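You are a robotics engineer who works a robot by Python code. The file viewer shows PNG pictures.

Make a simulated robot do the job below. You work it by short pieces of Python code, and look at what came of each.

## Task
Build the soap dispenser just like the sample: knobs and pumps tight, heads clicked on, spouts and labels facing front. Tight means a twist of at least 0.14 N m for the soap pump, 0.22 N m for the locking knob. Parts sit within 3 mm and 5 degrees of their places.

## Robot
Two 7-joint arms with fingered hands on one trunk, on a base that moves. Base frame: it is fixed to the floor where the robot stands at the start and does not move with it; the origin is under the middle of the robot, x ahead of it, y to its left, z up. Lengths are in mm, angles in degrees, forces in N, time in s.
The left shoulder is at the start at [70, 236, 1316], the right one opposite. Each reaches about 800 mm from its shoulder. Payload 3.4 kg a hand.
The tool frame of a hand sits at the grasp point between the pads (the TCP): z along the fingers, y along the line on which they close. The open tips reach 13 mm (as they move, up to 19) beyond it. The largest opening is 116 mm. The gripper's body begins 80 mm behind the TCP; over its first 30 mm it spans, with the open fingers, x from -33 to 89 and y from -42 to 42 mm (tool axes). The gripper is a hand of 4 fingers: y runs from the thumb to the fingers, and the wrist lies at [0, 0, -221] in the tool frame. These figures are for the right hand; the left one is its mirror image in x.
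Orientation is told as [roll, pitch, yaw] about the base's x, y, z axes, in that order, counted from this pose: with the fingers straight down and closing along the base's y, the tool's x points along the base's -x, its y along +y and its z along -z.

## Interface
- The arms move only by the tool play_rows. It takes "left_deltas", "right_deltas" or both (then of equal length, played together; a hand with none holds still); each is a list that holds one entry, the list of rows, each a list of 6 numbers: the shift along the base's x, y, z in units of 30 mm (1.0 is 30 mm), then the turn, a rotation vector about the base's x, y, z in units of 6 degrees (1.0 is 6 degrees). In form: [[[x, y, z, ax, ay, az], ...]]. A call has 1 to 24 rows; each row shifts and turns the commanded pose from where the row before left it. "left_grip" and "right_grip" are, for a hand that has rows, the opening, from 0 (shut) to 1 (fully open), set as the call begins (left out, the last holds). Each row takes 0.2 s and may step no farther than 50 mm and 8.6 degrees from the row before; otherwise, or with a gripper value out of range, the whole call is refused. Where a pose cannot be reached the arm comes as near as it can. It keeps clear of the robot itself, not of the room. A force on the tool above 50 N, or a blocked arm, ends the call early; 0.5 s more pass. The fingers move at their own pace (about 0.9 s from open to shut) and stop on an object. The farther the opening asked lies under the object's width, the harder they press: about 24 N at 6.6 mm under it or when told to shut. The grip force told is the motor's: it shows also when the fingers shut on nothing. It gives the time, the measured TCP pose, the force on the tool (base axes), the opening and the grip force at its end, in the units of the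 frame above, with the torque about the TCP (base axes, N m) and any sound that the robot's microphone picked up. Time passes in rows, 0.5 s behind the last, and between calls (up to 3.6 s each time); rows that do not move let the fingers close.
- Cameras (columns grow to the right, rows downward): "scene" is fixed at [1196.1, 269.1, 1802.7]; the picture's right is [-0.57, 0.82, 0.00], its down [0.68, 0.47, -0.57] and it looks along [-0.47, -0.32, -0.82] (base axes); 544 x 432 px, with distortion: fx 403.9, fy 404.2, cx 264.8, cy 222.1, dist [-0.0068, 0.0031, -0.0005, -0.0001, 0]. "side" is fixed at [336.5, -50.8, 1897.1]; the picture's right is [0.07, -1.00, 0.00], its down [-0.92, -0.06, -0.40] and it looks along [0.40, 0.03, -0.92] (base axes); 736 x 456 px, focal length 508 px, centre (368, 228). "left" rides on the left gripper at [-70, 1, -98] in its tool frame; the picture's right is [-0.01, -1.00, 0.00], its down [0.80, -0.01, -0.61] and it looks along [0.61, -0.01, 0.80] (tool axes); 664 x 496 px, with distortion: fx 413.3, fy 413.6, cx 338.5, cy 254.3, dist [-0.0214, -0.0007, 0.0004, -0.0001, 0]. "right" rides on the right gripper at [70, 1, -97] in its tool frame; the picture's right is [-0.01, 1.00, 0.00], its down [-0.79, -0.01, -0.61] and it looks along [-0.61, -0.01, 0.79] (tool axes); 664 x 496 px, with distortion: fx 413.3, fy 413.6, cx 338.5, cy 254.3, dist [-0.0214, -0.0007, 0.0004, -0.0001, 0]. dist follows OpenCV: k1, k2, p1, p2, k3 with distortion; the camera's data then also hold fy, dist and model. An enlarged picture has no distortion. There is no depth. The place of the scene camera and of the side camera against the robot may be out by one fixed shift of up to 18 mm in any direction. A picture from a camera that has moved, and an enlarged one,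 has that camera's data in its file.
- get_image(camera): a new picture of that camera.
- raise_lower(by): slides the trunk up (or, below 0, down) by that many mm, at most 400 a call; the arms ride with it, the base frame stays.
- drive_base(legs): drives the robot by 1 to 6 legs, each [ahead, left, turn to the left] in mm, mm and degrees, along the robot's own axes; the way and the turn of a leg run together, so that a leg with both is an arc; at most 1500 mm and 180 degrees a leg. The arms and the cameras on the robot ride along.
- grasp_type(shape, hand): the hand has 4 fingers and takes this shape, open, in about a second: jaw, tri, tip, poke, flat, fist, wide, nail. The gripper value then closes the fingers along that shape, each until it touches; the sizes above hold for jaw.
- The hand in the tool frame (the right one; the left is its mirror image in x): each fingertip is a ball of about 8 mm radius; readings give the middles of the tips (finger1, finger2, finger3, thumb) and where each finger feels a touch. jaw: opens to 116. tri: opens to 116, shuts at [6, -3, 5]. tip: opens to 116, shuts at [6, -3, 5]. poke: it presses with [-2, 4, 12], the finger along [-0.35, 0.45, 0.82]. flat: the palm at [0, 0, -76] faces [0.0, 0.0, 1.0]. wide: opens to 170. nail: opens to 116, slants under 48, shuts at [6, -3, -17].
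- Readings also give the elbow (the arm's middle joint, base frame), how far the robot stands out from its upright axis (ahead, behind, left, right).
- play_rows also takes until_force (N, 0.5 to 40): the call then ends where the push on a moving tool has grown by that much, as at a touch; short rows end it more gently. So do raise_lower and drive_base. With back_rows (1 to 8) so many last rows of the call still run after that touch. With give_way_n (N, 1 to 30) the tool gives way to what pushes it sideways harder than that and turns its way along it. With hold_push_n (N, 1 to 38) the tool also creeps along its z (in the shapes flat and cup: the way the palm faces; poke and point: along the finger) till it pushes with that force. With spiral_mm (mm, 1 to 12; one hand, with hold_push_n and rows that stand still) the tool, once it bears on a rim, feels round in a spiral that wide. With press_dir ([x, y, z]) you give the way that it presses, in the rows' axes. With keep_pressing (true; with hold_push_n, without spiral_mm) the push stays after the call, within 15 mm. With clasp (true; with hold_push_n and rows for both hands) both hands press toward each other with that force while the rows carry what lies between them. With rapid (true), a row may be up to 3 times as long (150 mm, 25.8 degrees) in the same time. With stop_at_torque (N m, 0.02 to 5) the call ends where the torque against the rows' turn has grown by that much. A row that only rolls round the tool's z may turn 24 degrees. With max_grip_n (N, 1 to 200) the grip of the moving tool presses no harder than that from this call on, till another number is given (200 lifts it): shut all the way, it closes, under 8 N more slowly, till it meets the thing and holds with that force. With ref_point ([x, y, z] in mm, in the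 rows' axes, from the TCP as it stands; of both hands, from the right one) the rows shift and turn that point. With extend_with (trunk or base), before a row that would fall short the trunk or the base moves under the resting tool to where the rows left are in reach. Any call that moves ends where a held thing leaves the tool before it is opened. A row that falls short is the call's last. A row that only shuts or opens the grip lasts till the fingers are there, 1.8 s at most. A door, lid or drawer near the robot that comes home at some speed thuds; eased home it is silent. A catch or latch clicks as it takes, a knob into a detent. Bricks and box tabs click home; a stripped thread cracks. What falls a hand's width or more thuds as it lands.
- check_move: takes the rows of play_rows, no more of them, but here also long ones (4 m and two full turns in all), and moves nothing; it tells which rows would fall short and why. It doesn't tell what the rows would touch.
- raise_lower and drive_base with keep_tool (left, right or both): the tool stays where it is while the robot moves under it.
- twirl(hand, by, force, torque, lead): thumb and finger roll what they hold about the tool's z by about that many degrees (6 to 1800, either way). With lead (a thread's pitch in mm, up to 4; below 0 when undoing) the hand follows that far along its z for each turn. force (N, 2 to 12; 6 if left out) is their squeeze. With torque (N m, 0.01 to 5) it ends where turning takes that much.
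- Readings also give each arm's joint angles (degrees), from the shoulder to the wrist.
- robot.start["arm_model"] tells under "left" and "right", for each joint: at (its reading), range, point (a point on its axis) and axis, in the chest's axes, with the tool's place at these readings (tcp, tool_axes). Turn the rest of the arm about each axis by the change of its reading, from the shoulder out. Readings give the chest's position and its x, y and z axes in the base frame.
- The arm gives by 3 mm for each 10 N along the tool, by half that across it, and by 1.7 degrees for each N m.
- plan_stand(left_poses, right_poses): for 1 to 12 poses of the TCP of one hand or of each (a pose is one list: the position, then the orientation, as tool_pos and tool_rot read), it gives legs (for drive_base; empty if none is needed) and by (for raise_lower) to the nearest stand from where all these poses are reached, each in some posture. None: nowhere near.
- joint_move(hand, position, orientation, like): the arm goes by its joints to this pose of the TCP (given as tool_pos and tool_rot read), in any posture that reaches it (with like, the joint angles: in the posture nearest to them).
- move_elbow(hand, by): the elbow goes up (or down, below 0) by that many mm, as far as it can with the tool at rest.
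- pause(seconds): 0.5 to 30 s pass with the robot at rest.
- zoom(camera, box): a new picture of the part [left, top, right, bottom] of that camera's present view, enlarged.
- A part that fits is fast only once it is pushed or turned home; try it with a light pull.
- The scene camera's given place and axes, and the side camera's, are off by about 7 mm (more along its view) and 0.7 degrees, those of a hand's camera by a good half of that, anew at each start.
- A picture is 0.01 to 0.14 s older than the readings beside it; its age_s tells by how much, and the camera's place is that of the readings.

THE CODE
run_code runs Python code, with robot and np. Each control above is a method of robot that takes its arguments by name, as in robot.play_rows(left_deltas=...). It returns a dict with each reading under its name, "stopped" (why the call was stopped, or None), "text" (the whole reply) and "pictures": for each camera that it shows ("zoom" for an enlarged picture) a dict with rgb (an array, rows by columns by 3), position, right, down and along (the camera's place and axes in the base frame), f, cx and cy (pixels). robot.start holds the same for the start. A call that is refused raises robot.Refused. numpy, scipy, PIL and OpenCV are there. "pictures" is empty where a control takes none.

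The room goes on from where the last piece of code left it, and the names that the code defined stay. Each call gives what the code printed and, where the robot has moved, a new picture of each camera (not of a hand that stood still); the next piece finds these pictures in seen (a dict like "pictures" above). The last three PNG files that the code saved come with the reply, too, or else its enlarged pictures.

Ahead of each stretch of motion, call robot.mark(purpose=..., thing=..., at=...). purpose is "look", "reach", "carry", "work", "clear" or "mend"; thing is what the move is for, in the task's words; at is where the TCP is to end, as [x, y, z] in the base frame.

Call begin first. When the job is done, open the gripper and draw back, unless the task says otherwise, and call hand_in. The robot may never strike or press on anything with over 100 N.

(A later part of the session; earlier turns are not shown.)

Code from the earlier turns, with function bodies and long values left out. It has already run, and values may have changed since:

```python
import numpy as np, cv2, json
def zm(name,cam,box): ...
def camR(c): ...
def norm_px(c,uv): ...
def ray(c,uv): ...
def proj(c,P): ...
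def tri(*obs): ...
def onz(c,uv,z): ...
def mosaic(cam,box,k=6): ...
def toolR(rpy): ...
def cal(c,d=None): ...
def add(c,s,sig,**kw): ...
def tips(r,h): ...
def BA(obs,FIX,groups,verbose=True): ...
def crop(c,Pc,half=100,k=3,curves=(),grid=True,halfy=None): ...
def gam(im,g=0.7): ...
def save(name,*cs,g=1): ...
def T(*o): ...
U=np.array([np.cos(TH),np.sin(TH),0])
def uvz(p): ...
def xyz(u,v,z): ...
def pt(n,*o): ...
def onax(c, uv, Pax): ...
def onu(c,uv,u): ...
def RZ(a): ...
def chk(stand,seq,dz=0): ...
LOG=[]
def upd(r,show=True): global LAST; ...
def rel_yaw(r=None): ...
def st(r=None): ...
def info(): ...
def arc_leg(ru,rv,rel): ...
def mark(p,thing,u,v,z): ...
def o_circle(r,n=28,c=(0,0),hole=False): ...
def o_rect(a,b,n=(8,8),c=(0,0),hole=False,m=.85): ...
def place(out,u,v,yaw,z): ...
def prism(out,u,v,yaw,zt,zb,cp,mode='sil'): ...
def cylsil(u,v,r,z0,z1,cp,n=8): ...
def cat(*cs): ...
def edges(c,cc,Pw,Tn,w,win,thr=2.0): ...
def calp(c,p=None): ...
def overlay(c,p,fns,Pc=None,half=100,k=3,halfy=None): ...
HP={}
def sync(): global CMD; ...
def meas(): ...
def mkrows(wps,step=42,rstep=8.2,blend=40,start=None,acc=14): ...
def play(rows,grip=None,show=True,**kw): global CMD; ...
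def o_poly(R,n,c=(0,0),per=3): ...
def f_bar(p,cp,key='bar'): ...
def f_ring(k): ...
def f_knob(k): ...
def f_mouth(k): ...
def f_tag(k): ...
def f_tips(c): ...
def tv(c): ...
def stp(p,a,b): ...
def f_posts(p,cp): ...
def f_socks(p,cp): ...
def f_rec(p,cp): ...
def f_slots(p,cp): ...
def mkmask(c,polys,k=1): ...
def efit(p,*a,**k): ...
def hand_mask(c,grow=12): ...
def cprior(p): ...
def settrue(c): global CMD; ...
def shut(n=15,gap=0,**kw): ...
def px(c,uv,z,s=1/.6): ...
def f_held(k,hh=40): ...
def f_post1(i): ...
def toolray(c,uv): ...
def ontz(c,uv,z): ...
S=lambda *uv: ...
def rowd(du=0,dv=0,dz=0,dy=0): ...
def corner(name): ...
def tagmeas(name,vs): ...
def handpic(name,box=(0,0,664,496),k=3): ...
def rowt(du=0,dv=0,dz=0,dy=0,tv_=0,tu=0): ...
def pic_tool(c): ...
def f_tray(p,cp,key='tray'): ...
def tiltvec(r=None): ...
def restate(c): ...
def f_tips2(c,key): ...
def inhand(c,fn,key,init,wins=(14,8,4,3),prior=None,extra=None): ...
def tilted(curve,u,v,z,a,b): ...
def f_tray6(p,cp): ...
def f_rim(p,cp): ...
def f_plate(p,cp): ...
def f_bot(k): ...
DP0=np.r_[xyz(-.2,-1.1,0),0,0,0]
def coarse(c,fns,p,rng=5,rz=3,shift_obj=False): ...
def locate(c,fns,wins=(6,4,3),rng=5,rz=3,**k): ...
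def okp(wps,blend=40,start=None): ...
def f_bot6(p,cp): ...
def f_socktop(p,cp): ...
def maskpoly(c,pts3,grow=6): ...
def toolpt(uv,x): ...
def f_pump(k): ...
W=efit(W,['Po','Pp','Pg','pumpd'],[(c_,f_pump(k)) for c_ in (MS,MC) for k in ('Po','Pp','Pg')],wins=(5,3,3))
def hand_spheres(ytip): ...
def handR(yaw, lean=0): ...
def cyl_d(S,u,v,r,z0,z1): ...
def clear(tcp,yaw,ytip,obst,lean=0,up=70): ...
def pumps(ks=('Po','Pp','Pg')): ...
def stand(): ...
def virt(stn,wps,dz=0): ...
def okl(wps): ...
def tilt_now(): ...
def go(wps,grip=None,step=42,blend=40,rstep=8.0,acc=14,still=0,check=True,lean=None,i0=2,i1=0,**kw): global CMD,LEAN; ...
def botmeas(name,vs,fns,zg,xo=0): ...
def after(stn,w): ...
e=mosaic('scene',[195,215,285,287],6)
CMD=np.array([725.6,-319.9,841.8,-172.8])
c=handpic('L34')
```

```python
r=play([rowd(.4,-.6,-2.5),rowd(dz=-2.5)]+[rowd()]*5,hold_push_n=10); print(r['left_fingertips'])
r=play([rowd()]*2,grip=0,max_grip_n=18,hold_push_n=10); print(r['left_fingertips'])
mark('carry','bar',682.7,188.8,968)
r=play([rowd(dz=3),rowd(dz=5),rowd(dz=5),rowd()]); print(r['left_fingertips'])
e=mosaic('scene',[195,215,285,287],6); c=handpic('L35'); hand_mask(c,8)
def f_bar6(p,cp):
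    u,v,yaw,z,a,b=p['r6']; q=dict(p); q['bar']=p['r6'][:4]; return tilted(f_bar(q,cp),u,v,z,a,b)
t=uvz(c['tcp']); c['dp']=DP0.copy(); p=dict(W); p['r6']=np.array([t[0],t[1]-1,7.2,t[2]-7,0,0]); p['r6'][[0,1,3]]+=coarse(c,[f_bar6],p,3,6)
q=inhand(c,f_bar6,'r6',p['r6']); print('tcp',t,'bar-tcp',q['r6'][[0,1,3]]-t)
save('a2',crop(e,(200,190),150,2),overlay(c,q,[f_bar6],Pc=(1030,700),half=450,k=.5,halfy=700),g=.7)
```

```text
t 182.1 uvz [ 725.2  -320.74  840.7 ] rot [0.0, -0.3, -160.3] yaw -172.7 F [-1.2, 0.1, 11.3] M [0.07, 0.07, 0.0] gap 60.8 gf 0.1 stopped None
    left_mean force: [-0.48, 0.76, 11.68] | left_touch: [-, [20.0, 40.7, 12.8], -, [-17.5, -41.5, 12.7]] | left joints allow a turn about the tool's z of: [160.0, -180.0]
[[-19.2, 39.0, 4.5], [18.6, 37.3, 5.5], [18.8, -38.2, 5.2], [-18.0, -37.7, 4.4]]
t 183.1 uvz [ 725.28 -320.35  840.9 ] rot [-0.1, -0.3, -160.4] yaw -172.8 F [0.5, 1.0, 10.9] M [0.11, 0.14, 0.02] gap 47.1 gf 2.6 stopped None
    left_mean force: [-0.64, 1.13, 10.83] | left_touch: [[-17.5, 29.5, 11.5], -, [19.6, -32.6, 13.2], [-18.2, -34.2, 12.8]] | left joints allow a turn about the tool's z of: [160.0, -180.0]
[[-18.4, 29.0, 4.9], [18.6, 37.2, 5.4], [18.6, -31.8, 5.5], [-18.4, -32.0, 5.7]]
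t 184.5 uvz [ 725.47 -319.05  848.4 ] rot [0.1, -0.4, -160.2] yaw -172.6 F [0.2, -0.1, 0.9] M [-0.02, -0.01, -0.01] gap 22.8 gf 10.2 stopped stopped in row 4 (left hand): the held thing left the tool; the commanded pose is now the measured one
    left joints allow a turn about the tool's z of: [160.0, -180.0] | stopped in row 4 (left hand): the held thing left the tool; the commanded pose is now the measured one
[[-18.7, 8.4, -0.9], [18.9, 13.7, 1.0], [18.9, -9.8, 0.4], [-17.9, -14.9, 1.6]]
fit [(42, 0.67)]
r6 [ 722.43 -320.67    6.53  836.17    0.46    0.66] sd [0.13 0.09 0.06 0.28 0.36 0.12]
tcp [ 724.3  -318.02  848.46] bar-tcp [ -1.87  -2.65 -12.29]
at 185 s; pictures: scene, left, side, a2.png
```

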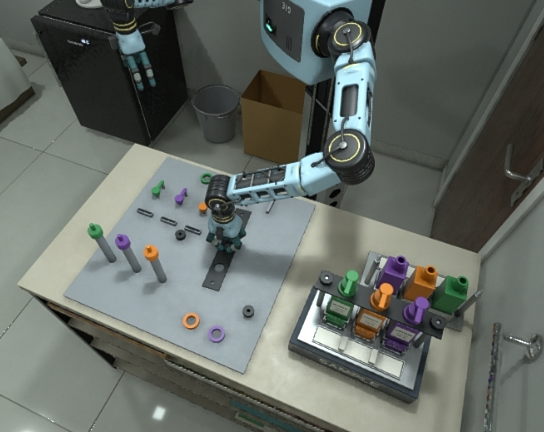

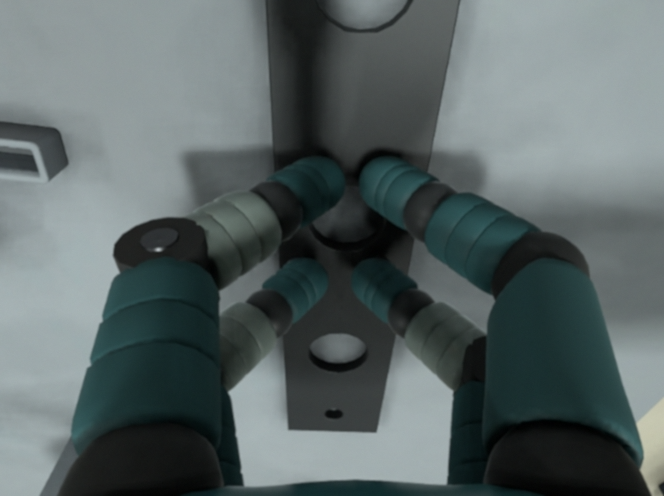

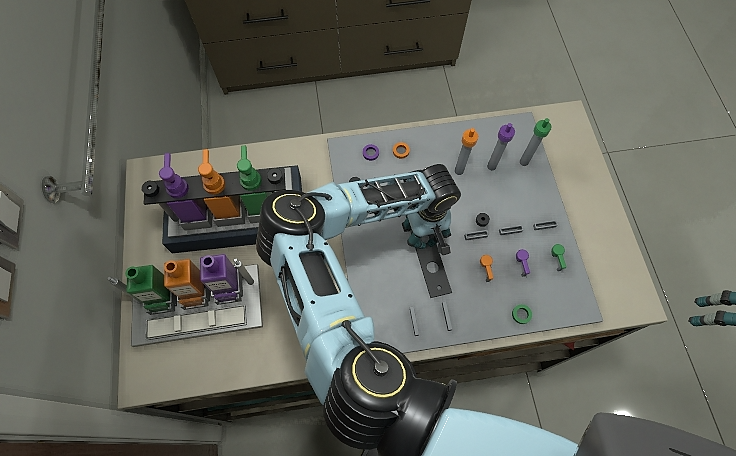

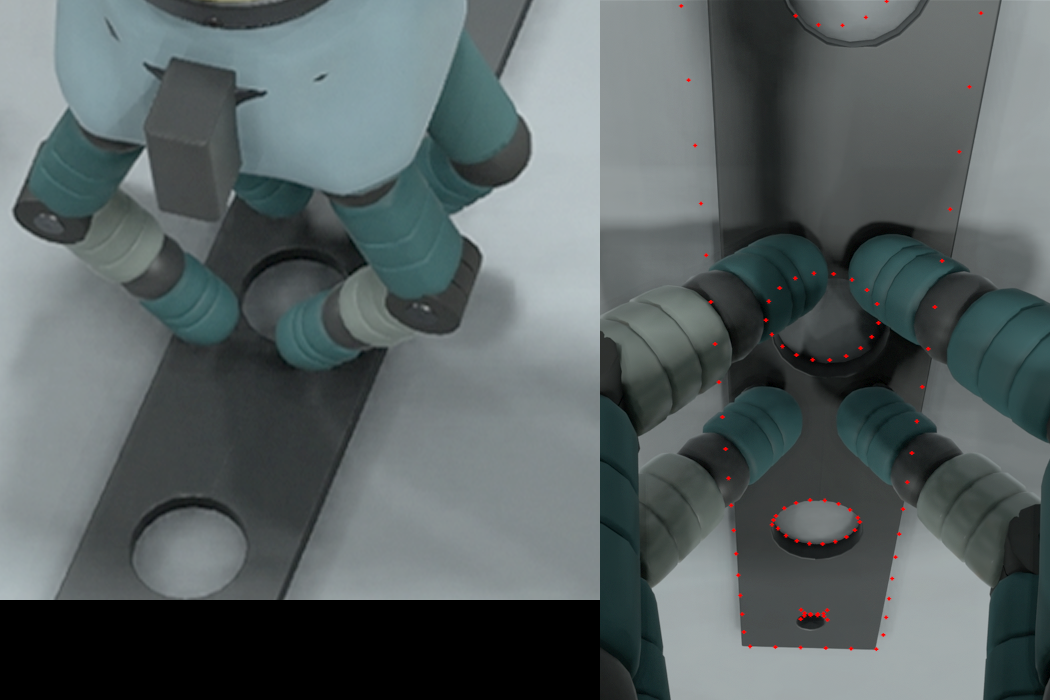

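```python
import inspect
info()
print(W)
```

```text
joints [63.5, 58.1, -91.7, 91.4, 74.7, -66.3, -7.9] elbow [ 626.63  -56.15 1200.3 ] base [ 171.02 -276.39] -38.3 chest z 1276.6
tips [[-18.7, 8.4, -0.9], [18.9, 13.7, 1.0], [18.9, -9.8, 0.4], [-17.9, -14.9, 1.6]]
{'zm': array(829.38), 'tipr': array(7.31), 'bar': array([ 724.72, -319.58,    7.22,  834.67]), 'bard': array([135.  ,  24.  ,  13.  ,   4.65,  70.  , 118.  ,   5.  ]), 'ringd': array([19.95, 12.55,  9.8 ]), 'ringp': array([ 963.73, -236.25]), 'ringo': array([ 958.03, -309.53]), 'ringg': array([ 523.65, -488.9 ]), 'bp': array([ 935.91, -523.89]), 'bo': array([ 815.72, -550.2 ]), 'bg': array([ 542.24, -599.5 ]), 'mouthd': array([ 11.96,   7.87, 983.36]), 'knobd': array([ 15.  ,   4.87, 847.23]), 'tagd': array([ 21.79,   2.86, 870.87]), 'tagp': array([ 713.63, -436.53,    0.16]), 'tagg': array([ 713.64, -516.67,    0.27]), 'tago': array([ 713.6 , -596.6 ,    0.31]), 'k2': array([ 746.08, -457.71,   11.16]), 'cam_side': array([ 6.26,  0.19,  9.86, -0.07,  0.13,  0.22]), 'cam_scene': array([-10.2 ,   0.58,  -7.47,   0.08,   0.13,  -0.35]), 'cam_left': array([-1.57, -1.37, -7.19, -0.37, -0.15,  0.09]), 'cam_right': array([-0.72, -0.43,  0.63, -0.26,  0.  , -0.14]), 'dp_L1': array([ 0.51, -0.4 ,  0.07, -0.07, -0.08,  0.03]), 'dp_L2': array([-0.47,  0.03,  0.3 ,  0.04,  0.16, -0.03]), 'dp_L3': array([-0.05,  0.43, -0.34,  0.01, -0.05, -0.02]), 'dp_R0': array([-0.01, -0.04, -0.02, -0.01, -0.04,  0.02]), 'st': array([682.71, 188.76,  -0.02, 832.35]), 'postd': array([  6.96,   3.86, 121.75, 139.94]), 'sockd': array([25.94, 32.47]), 'recd': array([-70.94,  18.7 , 100.81]), 'slotd': array([-38.1 ,  20.86,   1.51,   1.4 ,  23.92]), 'dp_L5': array([ 0.73,  0.09, -1.47,  0.21,  0.07,  0.03]), 'studtop': array(3.), 'tray': array([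 668.33, -165.68,    0.3 ,  833.72]), 'trayd': array([99.75, 17.9 ,  4.  , 34.98,  6.32, 15.53, 12.37]), 'plated': array([-29.95,  69.35, 133.86,  -3.23]), 'Bg': array([ 542.25, -599.54,   80.52]), 'Bo': array([ 815.67, -550.2 ,   56.7 ]), 'Bp': array([ 935.92, -523.9 ,   91.55]), 'botd': array([ 24.54, 949.52,   1.81]), 't6': array([611.97, 187.86, -90.03, 838.11,   0.2 ,  -0.19]), 'T1': array([649.74, 118.11,  -0.28, 875.2 ]), 'T2': array([649.9 , 188.86,   0.66, 874.91]), 'T3': array([649.57, 259.09,   0.23, 875.23]), 'pumpd': array([  16.57,  978.82,   19.55,    4.9 , 1001.  ]), 'Po': array([ 883.47, -436.6 ,    0.83]), 'Pp': array([ 883.51, -516.64,   -4.1 ]), 'Pg': array([ 883.56, -596.64,   -0.97]), '_sd': {'pumpd': array([0.13, 0.29, 0.51, 0.06, 0.22]), 'Po': array([0.09, 0.09, 2.42]), 'Pp': array([0.1 , 0.1 , 2.61]), 'Pg': array([0.09, 0.1 , 2.54])}, 'Gn': array([682.7, 258.8, 180. ,   4. ])}
at 185 s; pictures: none, as the robot has not moved
```

```python
a=robot.get_image(camera='side')['pictures']['side']; b=robot.get_image(camera='scene')['pictures']['scene']; c=robot.get_image(camera='left')['pictures']['left']
save('n1',a,b); save('n2',c)
```

```text
at 185 s; pictures: n1.png, n2.png
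```

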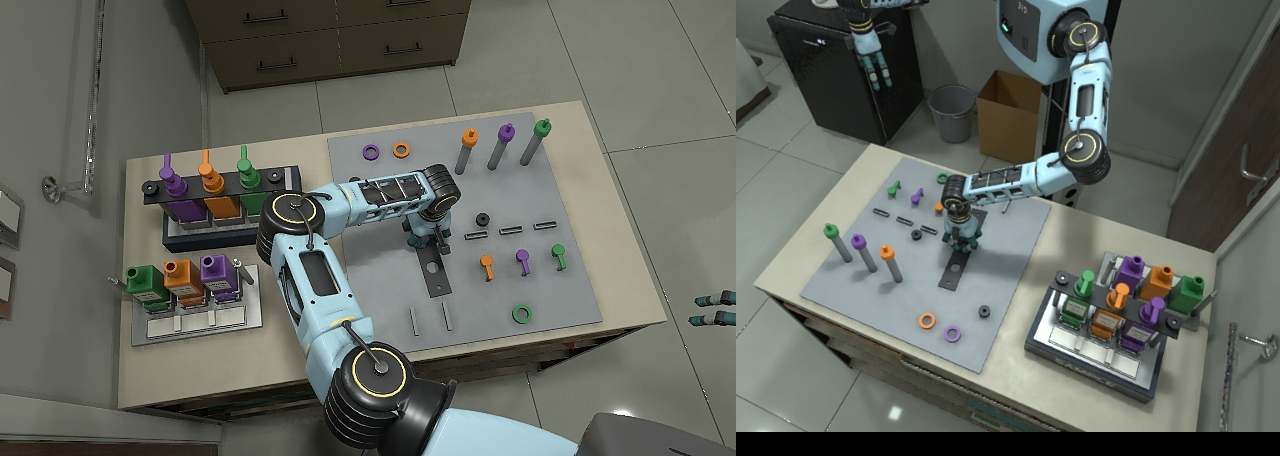

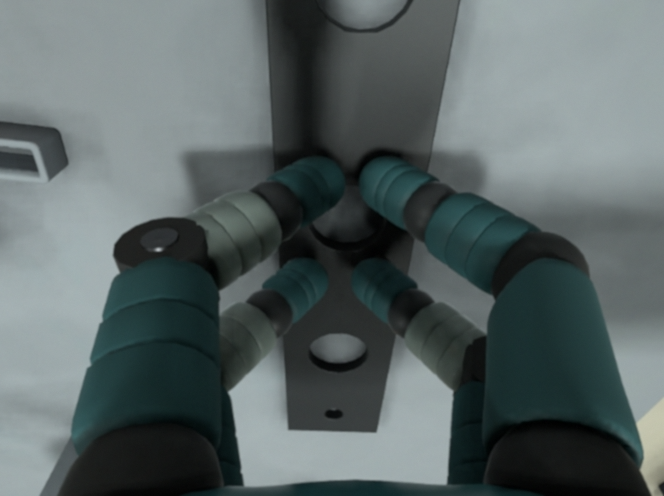

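```python
cs=mosaic('side',[395,230,470,310],6); cc_=mosaic('scene',[185,200,260,300],6)
ch=handpic('B9'); hand_mask(ch,14); ch['dp']=DP0.copy()
def sub(fn,lo,hi):
    def g(p,cp):
        P,Tn,w=fn(p,cp); uu=np.array([uvz(a)[0] for a in P]) if False else P@U
        return P,Tn,w*((uu>lo)&(uu<hi))
    return g
p=dict(W); p['bar']=np.array([724.7,-320,4.6,834.5])
save('n3',overlay(cs,p,[f_bar],half=230,k=2),overlay(cc_,p,[f_bar],half=230,k=2))
save('n4',overlay(ch,p,[f_bar],Pc=[996,744],half=700,k=0.7))
```

```text
at 185 s; pictures: n3.png, n4.png
```

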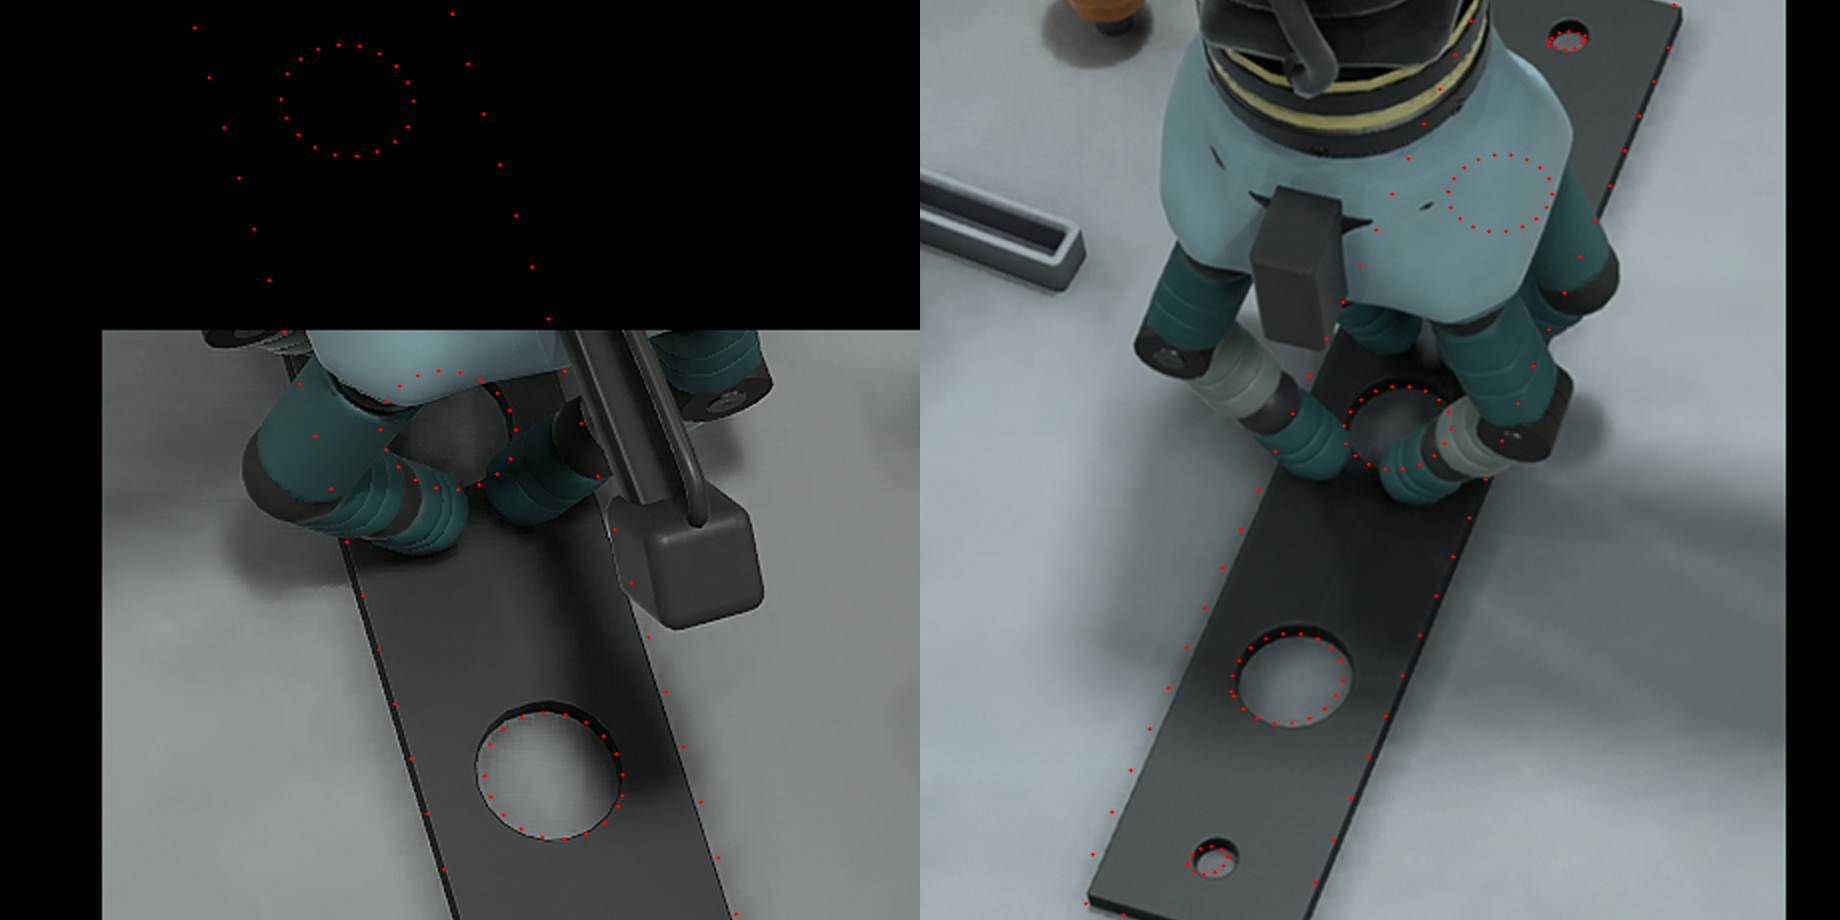

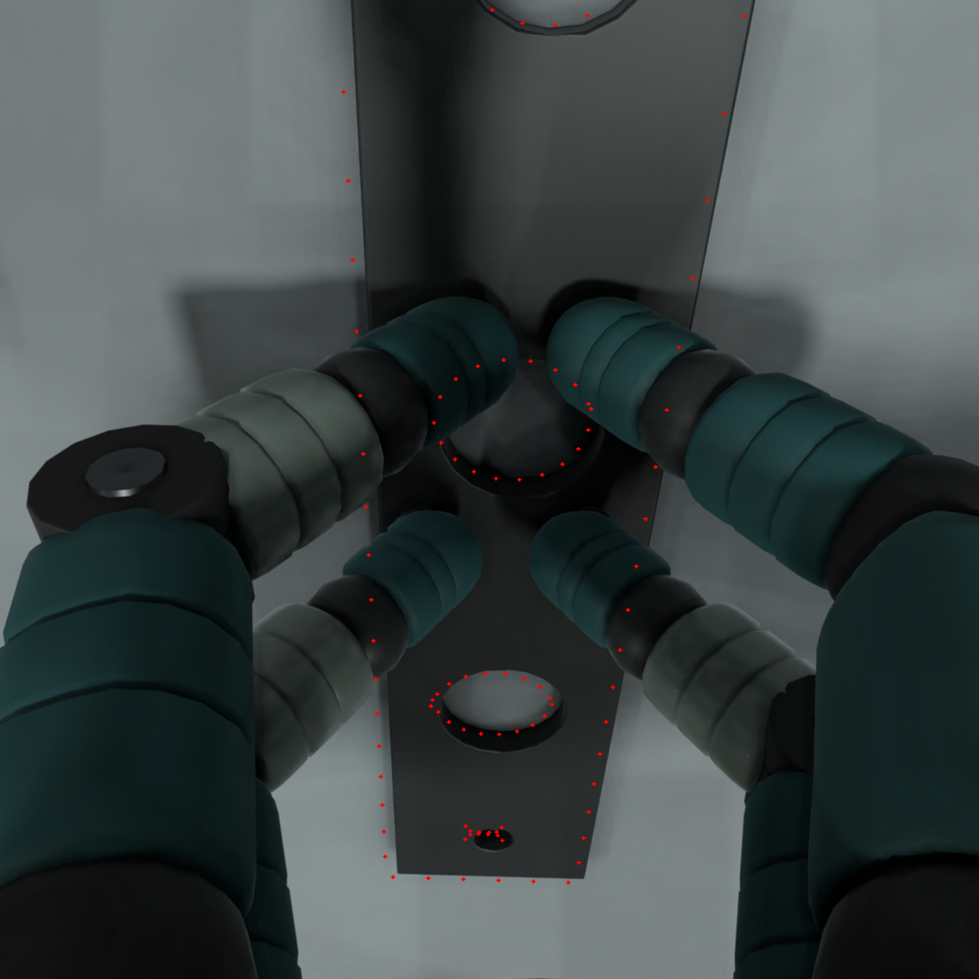

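```python
p=dict(W); p['bar']=np.array([724.7,-318.5,5.2,834.4]); p['dp_B9']=DP0.copy()
q=efit(p,['bar','dp_B9'],[(cs,sub(f_bar,0,695)),(cc_,sub(f_bar,755,2000)),(ch,f_bar)],wins=(14,8,5,3),prior=lambda p:[(p['dp_B9']-DP0)/np.array([1.5,1.5,1.5,.2,.2,.2]),(p['bar'][3:]-834.4)/.4],thr=1)
print(q['bar'],q['dp_B9'],uvz(q['dp_B9'][:3]),q['_sd'])
ch['dp']=q['dp_B9'].copy()
save('n3',overlay(cs,q,[f_bar],half=230,k=2),overlay(cc_,q,[f_bar],half=230,k=2))
save('n4',overlay(ch,q,[f_bar],Pc=[996,744],half=700,k=0.7))
print(uvz(ch['tcp']),meas())
```

```text
fit [(53, 0.07), (54, 0.11), (64, 0.34)]
[ 724.83 -318.39    4.95  834.75] [ 0.12 -1.2   1.32  0.02 -0.04 -0.02] [-0.14 -1.19  1.32] {'bar': array([0.09, 0.09, 0.05, 0.22]), 'dp_B9': array([0.11, 0.11, 0.25, 0.16, 0.07, 0.05])}
[ 724.3  -318.02  848.46] [ 725.47 -319.05  848.4  -172.58]
at 185 s; pictures: n3.png, n4.png
```

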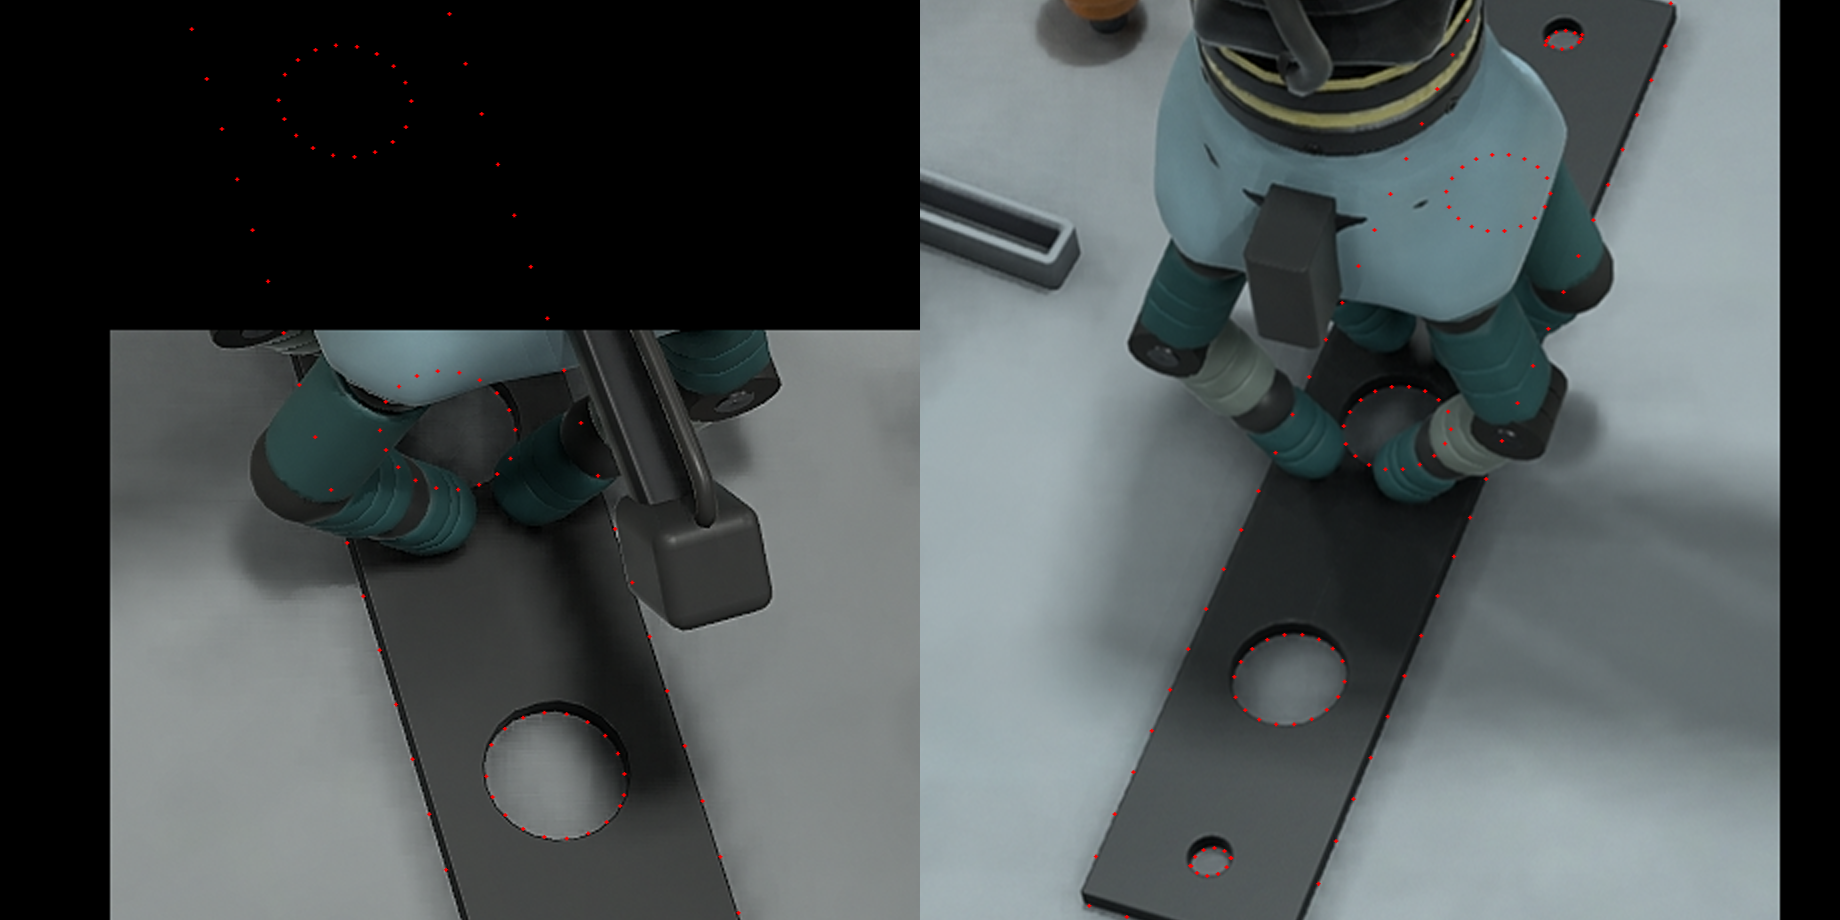

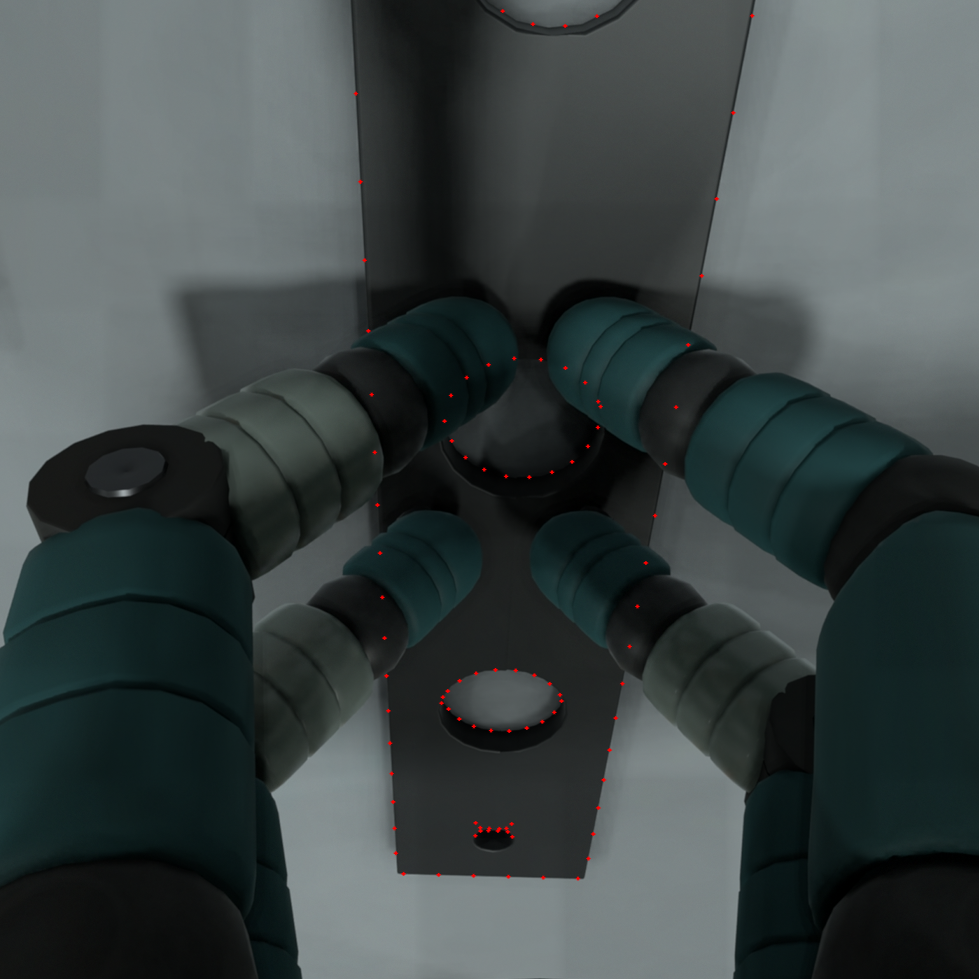

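```python
W['bar']=q['bar'].copy(); settrue(ch); print(CMD)
print(LOG[-1].keys())
for i,s in enumerate(LOG):
    try:
        P_=uvz(np.array(s['left_tool_pos']))
        if P_[2]<856 and P_[1]<-100:
            print(i,round(s.get('time',s.get('t',0)),1),np.round(P_,1),'op',s.get('left_opening'),'gf',s.get('left_grip_force'),'F',np.round(s.get('left_force'),1),[list(np.round(a,1)) for a in s['left_fingertips']])
    except Exception as e: print(i,e)
print(LOG[-1]['text'])
```

```text
[ 724.16 -319.22  849.77 -172.76]
dict_keys(['stopped', 'text', 'time', 'left_tool_pos', 'left_tool_rot', 'left_contact_force', 'left_wrist_torque', 'left_finger_gap', 'left_grasp_force', 'left_shape', 'left_fingertips', 'left_joint angles', 'left_elbow', 'right_tool_pos', 'right_tool_rot', 'right_contact_force', 'right_wrist_torque', 'right_finger_gap', 'right_grasp_force', 'right_shape', 'right_fingertips', 'right_joint angles', 'right_elbow', "left joints allow a turn about the tool's z of", 'trunk travel left (down, up)', 'robot x, y, heading', 'stands out', 'chest position', 'chest axes', 'stopped in row 4 (left hand)'])
38 unsupported operand type(s) for *: 'NoneType' and 'float'
39 unsupported operand type(s) for *: 'NoneType' and 'float'
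69 unsupported operand type(s) for *: 'NoneType' and 'float'
70 unsupported operand type(s) for *: 'NoneType' and 'float'
71 unsupported operand type(s) for *: 'NoneType' and 'float'
72 unsupported operand type(s) for *: 'NoneType' and 'float'
73 unsupported operand type(s) for *: 'NoneType' and 'float'
74 unsupported operand type(s) for *: 'NoneType' and 'float'
75 unsupported operand type(s) for *: 'NoneType' and 'float'
76 unsupported operand type(s) for *: 'NoneType' and 'float'
time: 184.5
left_tool_pos: [777.0, -156.1, 848.4]
left_tool_rot: [0.1, -0.4, -160.2]
left_contact_force: [0.2, -0.1, 0.9]
left_wrist_torque: [-0.02, -0.01, -0.01]
left_finger_gap: 22.8
left_grasp_force: 10.2
left_shape: jaw
left_fingertips: [[-18.7, 8.4, -0.9], [18.9, 13.7, 1.0], [18.9, -9.8, 0.4], [-17.9, -14.9, 1.6]]
left_joint angles: [63.5, 58.1, -91.7, 91.4, 74.7, -66.3, -7.9]
left_elbow: [624.1, 79.5, 1200.3]
right_tool_pos: [549.2, -648.4, 1066.6]
right_tool_rot: [0.0, 0.2, -25.7]
right_contact_force: [0.7, 0.4, -0.1]
right_wrist_torque: [0.02, -0.01, 0.03]
right_finger_gap: 116.0
right_grasp_force: 0.2
right_shape: jaw
right_fingertips: [[18.7, 66.7, 5.0], [-18.9, 66.6, 4.7], [-18.5, -65.9, 4.9], [19.1, -65.5, 5.8]]
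right_joint angles: [55.3, 44.9, -44.0, 104.9, 70.2, -113.8, -44.1]
right_elbow: [272.2, -717.7, 1175.2]
left joints allow a turn about the tool's z of: [160.0, -180.0]
trunk travel left (down, up): [-783.0, 157.0]
robot x, y, heading: [226.3, -233.3, -25.9]
stands out: [521.0, 263.0, 518.0, 492.0]
chest position: [231.1, -237.2, 1276.6]
chest axes: [[0.9003, -0.4353, -0.0027], [0.4353, 0.9003, -0.0003], [0.0026, -0.001, 1.0]]
stopped in row 4 (left hand): the held thing left the tool; the commanded pose is now the measured one
at 185 s; pictures: none, as the robot has not moved
```

```python
for i,s in enumerate(LOG):
    P_=uvz(np.array(s['left_tool_pos']))
    if P_[2]<862 and P_[1]<-100:
        print(i,s['time'],np.round(P_,1),s['left_shape'],'gap',s['left_finger_gap'],'gf',s['left_grasp_force'],'F',s['left_contact_force'],s['left_fingertips'],[ (k,v) for k,v in s.items() if 'touch' in k], s['stopped'])
print(LOG[74]['text'] if len(LOG)>74 else '')
print(len(LOG))
```

```text
37 90.4 [ 668.2 -167.9  858.5] jaw gap 98.2 gf 0.2 F [0.6, -1.1, 0.1] [[-19.3, 55.8, 4.9], [18.9, 55.8, 4.9], [19.0, -56.6, 5.1], [-19.2, -57.2, 5.0]] [] None
38 91.5 [ 669.3 -166.7  848. ] jaw gap 97.5 gf 0.1 F [0.9, 0.0, -0.7] [[-18.7, 55.0, 4.2], [18.6, 57.1, 4.4], [19.0, -56.6, 5.1], [-19.2, -57.2, 5.0]] [] None
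39 93.3 [ 669.4 -166.5  848. ] jaw gap 56.8 gf 14.2 F [-0.5, -0.8, -0.4] [[-19.4, 25.8, 4.9], [19.2, 41.7, 4.4], [18.8, -52.1, 3.9], [-18.6, -30.5, 4.2]] [('left_touch', [[-12.2, 26.2, 2.6], [18.6, 37.1, 5.0], [18.4, -46.5, 2.7], [-11.3, -34.0, 1.6]])] None
69 175.3 [ 723.9 -318.3  855.9] nail gap 55.7 gf 0.0 F [0.1, 0.0, 0.1] [[-18.8, 27.2, -7.7], [19.6, 27.8, -7.7], [19.0, -26.5, -7.9], [-18.0, -31.2, -9.3]] [] None
70 176.3 [ 726.  -319.6  841.2] nail gap 73.1 gf 0.0 F [0.7, -0.2, 0.0] [[-18.8, 44.7, 3.9], [19.2, 43.7, 4.2], [18.6, -44.6, 4.3], [-18.5, -43.9, 4.6]] [] None
71 177.3 [ 725.1 -319.7  851.7] nail gap 73.1 gf 0.1 F [-0.3, 0.6, 0.1] [[-18.8, 44.7, 3.9], [19.2, 43.7, 4.2], [18.6, -44.6, 4.3], [-18.5, -43.9, 4.6]] [] None
72 178.2 [ 724.8 -319.4  851.9] jaw gap 115.7 gf 0.0 F [-0.1, -0.3, 0.7] [[-19.2, 65.9, 4.8], [19.3, 65.6, 5.4], [18.6, -65.7, 4.8], [-19.4, -66.0, 4.5]] [] None
73 180.0 [ 724.6 -317.9  846.6] jaw gap 58.7 gf 0.0 F [-0.3, -0.7, 0.9] [[-19.1, 37.0, 4.1], [18.6, 38.4, 4.9], [18.8, -37.2, 4.9], [-18.0, -37.7, 4.4]] [] None
74 182.1 [ 725.2 -320.7  840.7] jaw gap 60.8 gf 0.1 F [-1.2, 0.1, 11.3] [[-19.2, 39.0, 4.5], [18.6, 37.3, 5.5], [18.8, -38.2, 5.2], [-18.0, -37.7, 4.4]] [('left_touch', [None, [20.0, 40.7, 12.8], None, [-17.5, -41.5, 12.7]])] None
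75 183.1 [ 725.3 -320.3  840.9] jaw gap 47.1 gf 2.6 F [0.5, 1.0, 10.9] [[-18.4, 29.0, 4.9], [18.6, 37.2, 5.4], [18.6, -31.8, 5.5], [-18.4, -32.0, 5.7]] [('left_touch', [[-17.5, 29.5, 11.5], None, [19.6, -32.6, 13.2], [-18.2, -34.2, 12.8]])] None
76 184.5 [ 725.5 -319.1  848.4] jaw gap 22.8 gf 10.2 F [0.2, -0.1, 0.9] [[-18.7, 8.4, -0.9], [18.9, 13.7, 1.0], [18.9, -9.8, 0.4], [-17.9, -14.9, 1.6]] [] stopped in row 4 (left hand): the held thing left the tool; the commanded pose is now the measured one
time: 182.1
left_tool_pos: [777.1, -157.8, 840.7]
left_tool_rot: [0.0, -0.3, -160.3]
left_contact_force: [-1.2, 0.1, 11.3]
left_mean force: [-0.48, 0.76, 11.68]
left_wrist_torque: [0.07, 0.07, 0.0]
left_finger_gap: 60.8
left_grasp_force: 0.1
left_shape: jaw
left_fingertips: [[-19.2, 39.0, 4.5], [18.6, 37.3, 5.5], [18.8, -38.2, 5.2], [-18.0, -37.7, 4.4]]
left_touch: [-, [20.0, 40.7, 12.8], -, [-17.5, -41.5, 12.7]]
left_joint angles: [63.0, 56.9, -92.2, 89.6, 74.5, -65.3, -8.2]
left_elbow: [621.5, 74.2, 1194.6]
right_tool_pos: [549.5, -649.0, 1065.8]
right_tool_rot: [0.0, 0.2, -25.7]
right_contact_force: [0.5, 0.3, 0.3]
right_mean force: [-0.15, -0.19, -0.02]
right_wrist_torque: [0.05, -0.03, 0.0]
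right_finger_gap: 116.0
right_grasp_force: 0.0
right_shape: jaw
right_fingertips: [[18.7, 66.7, 5.0], [-18.9, 66.6, 4.7], [-18.5, -65.9, 4.9], [19.1, -65.5, 5.8]]
right_joint angles: [55.3, 44.9, -44.1, 104.7, 70.1, -113.8, -44.2]
right_elbow: [272.2, -717.7, 1175.2]
left joints allow a turn about the tool's z of: [160.0, -180.0]
trunk travel left (down, up): [-781.0, 159.0]
robot x, y, heading: [226.3, -233.3, -25.9]
stands out: [528.0, 263.0, 513.0, 493.0]
chest position: [228.9, -236.0, 1276.6]
chest axes: [[0.9003, -0.4353, -0.0014], [0.4353, 0.9003, 0.0005], [0.001, -0.0011, 1.0]]
77
at 185 s; pictures: none, as the robot has not moved
```

```python
bu,bv,by,bz=W['bar']
mark('mend','bar',bu,bv,842)
r=go([(bu,bv,851.5,by-180)],grip=55,still=2,max_grip_n=12)
print(r['left_fingertips'],r['left_finger_gap'])
tp=np.array(r['left_fingertips'])
assert np.all(np.abs(tp[:,1])>33.0)
r=play([rowd(dz=-4),rowd(dz=-3),rowd(dz=-1.5),rowd(dz=-1.0),rowd(dz=-.7),rowd(dz=-.7)],until_force=2.5)
print(r['left_fingertips'],r.get('left_touch'),r['left_contact_force'],r['stopped'],meas(),CMD)
ch=handpic('B10'); save('n5',cv2.resize(ch['rgb'],None,fx=.5,fy=.5,interpolation=cv2.INTER_AREA))
```

```text
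t 186.0 uvz [ 725.02 -318.75  851.4 ] rot [0.0, -0.3, -162.6] yaw -175.0 F [0.2, 0.3, 0.2] M [0.01, 0.01, -0.03] gap 54.8 gf 0.1 stopped None
    left_mean force: [-0.28, -0.27, 0.12] | left joints allow a turn about the tool's z of: [160.0, -180.0]
    rows 3 meas-cmd [ 0.19 -0.36 -0.1   0.07] tilt [-0.  -0.3]
[[-19.3, 34.9, 4.8], [17.9, 35.7, 4.9], [19.1, -34.9, 4.9], [-18.1, -35.7, 4.2]] 54.8
t 187.5 uvz [ 726.48 -319.58  841.  ] rot [0.0, -0.3, -162.6] yaw -175.0 F [0.8, -0.3, 2.9] M [0.08, -0.06, -0.03] gap 55.4 gf 0.1 stopped None
    left_touch: [-, [22.5, 38.4, 12.2], [21.0, -39.4, 13.2], -] | left joints allow a turn about the tool's z of: [160.0, -180.0]
[[-18.9, 35.6, 5.3], [17.9, 35.7, 4.9], [19.1, -34.9, 4.9], [-18.1, -35.7, 4.2]] [None, [22.5, 38.4, 12.2], [21.0, -39.4, 13.2], None] [0.8, -0.3, 2.9] None [ 726.48 -319.58  841.   -174.98] [ 724.83 -318.39  840.6  -175.05]
at 187 s; pictures: scene, left, side, n5.png
```

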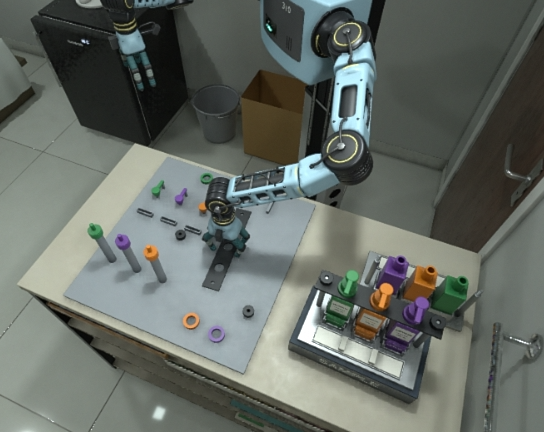

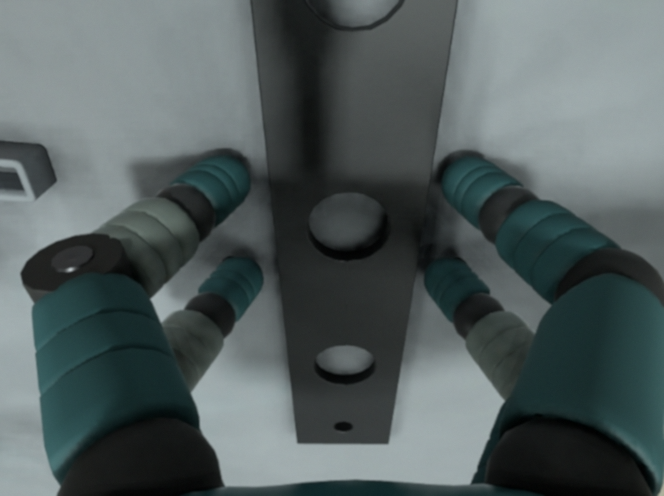

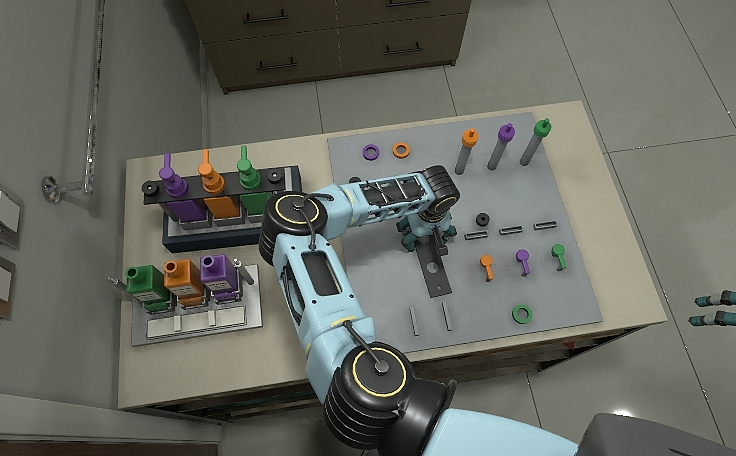

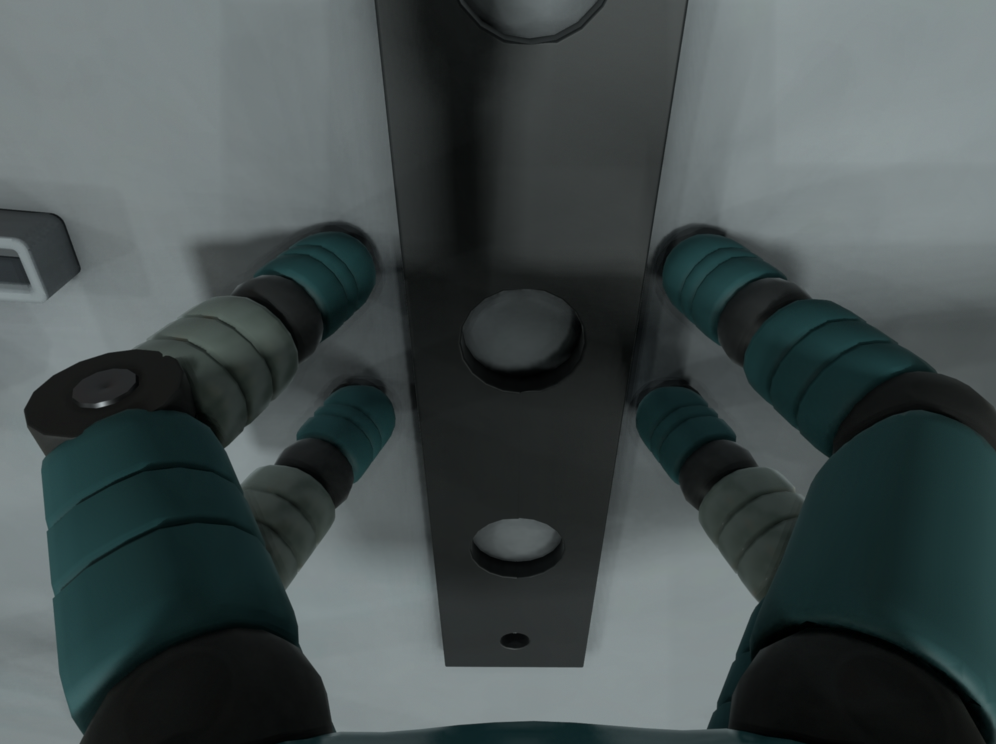

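```python
mark('reach','bar',bu,bv,841)
r=play([[0.]*6]*7,grip=0,max_grip_n=10,hold_push_n=3)
print(r['left_fingertips'],r.get('left_touch'),r['left_contact_force'],r['stopped'],meas(),CMD)
print(r['text'][-400:])
ch=handpic('B11'); save('n5',cv2.resize(ch['rgb'],None,fx=.5,fy=.5,interpolation=cv2.INTER_AREA))
cs=mosaic('scene',[195,215,265,275],6); save('n6',crop(cs,[210,180],200,2.5,halfy=170))
```

```text
t 189.0 uvz [ 725.14 -319.6   841.7 ] rot [0.0, -0.3, -162.6] yaw -175.0 F [1.4, 0.6, 3.4] M [0.0, 0.03, 0.01] gap 42.9 gf 5.6 stopped None
    left_mean force: [0.1, 0.17, 3.42] | left_touch: [[-19.0, 23.8, 8.5], [19.3, 23.9, 8.4], [19.5, -23.1, 7.5], [-17.6, -23.9, 8.4]] | left joints allow a turn about the tool's z of: [160.0, -180.0]
[[-19.1, 29.1, 4.8], [19.6, 29.1, 4.3], [18.3, -28.9, 4.0], [-18.4, -27.8, 3.9]] [[-19.0, 23.8, 8.5], [19.3, 23.9, 8.4], [19.5, -23.1, 7.5], [-17.6, -23.9, 8.4]] [1.4, 0.6, 3.4] None [ 725.14 -319.6   841.7  -174.98] [ 724.83 -318.39  840.6  -175.05]
9, -44.0, 104.9, 70.1, -113.8, -44.1]
right_elbow: [272.2, -717.7, 1175.2]
left joints allow a turn about the tool's z of: [160.0, -180.0]
trunk travel left (down, up): [-783.0, 157.0]
robot x, y, heading: [226.3, -233.3, -25.9]
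stands out: [525.0, 263.0, 515.0, 493.0]
chest position: [229.8, -236.5, 1277.2]
chest axes: [[0.9002, -0.4354, -0.0025], [0.4354, 0.9002, -0.0001], [0.0023, -0.001, 1.0]]
at 189 s; pictures: scene, left, side, n5.png, n6.png
```

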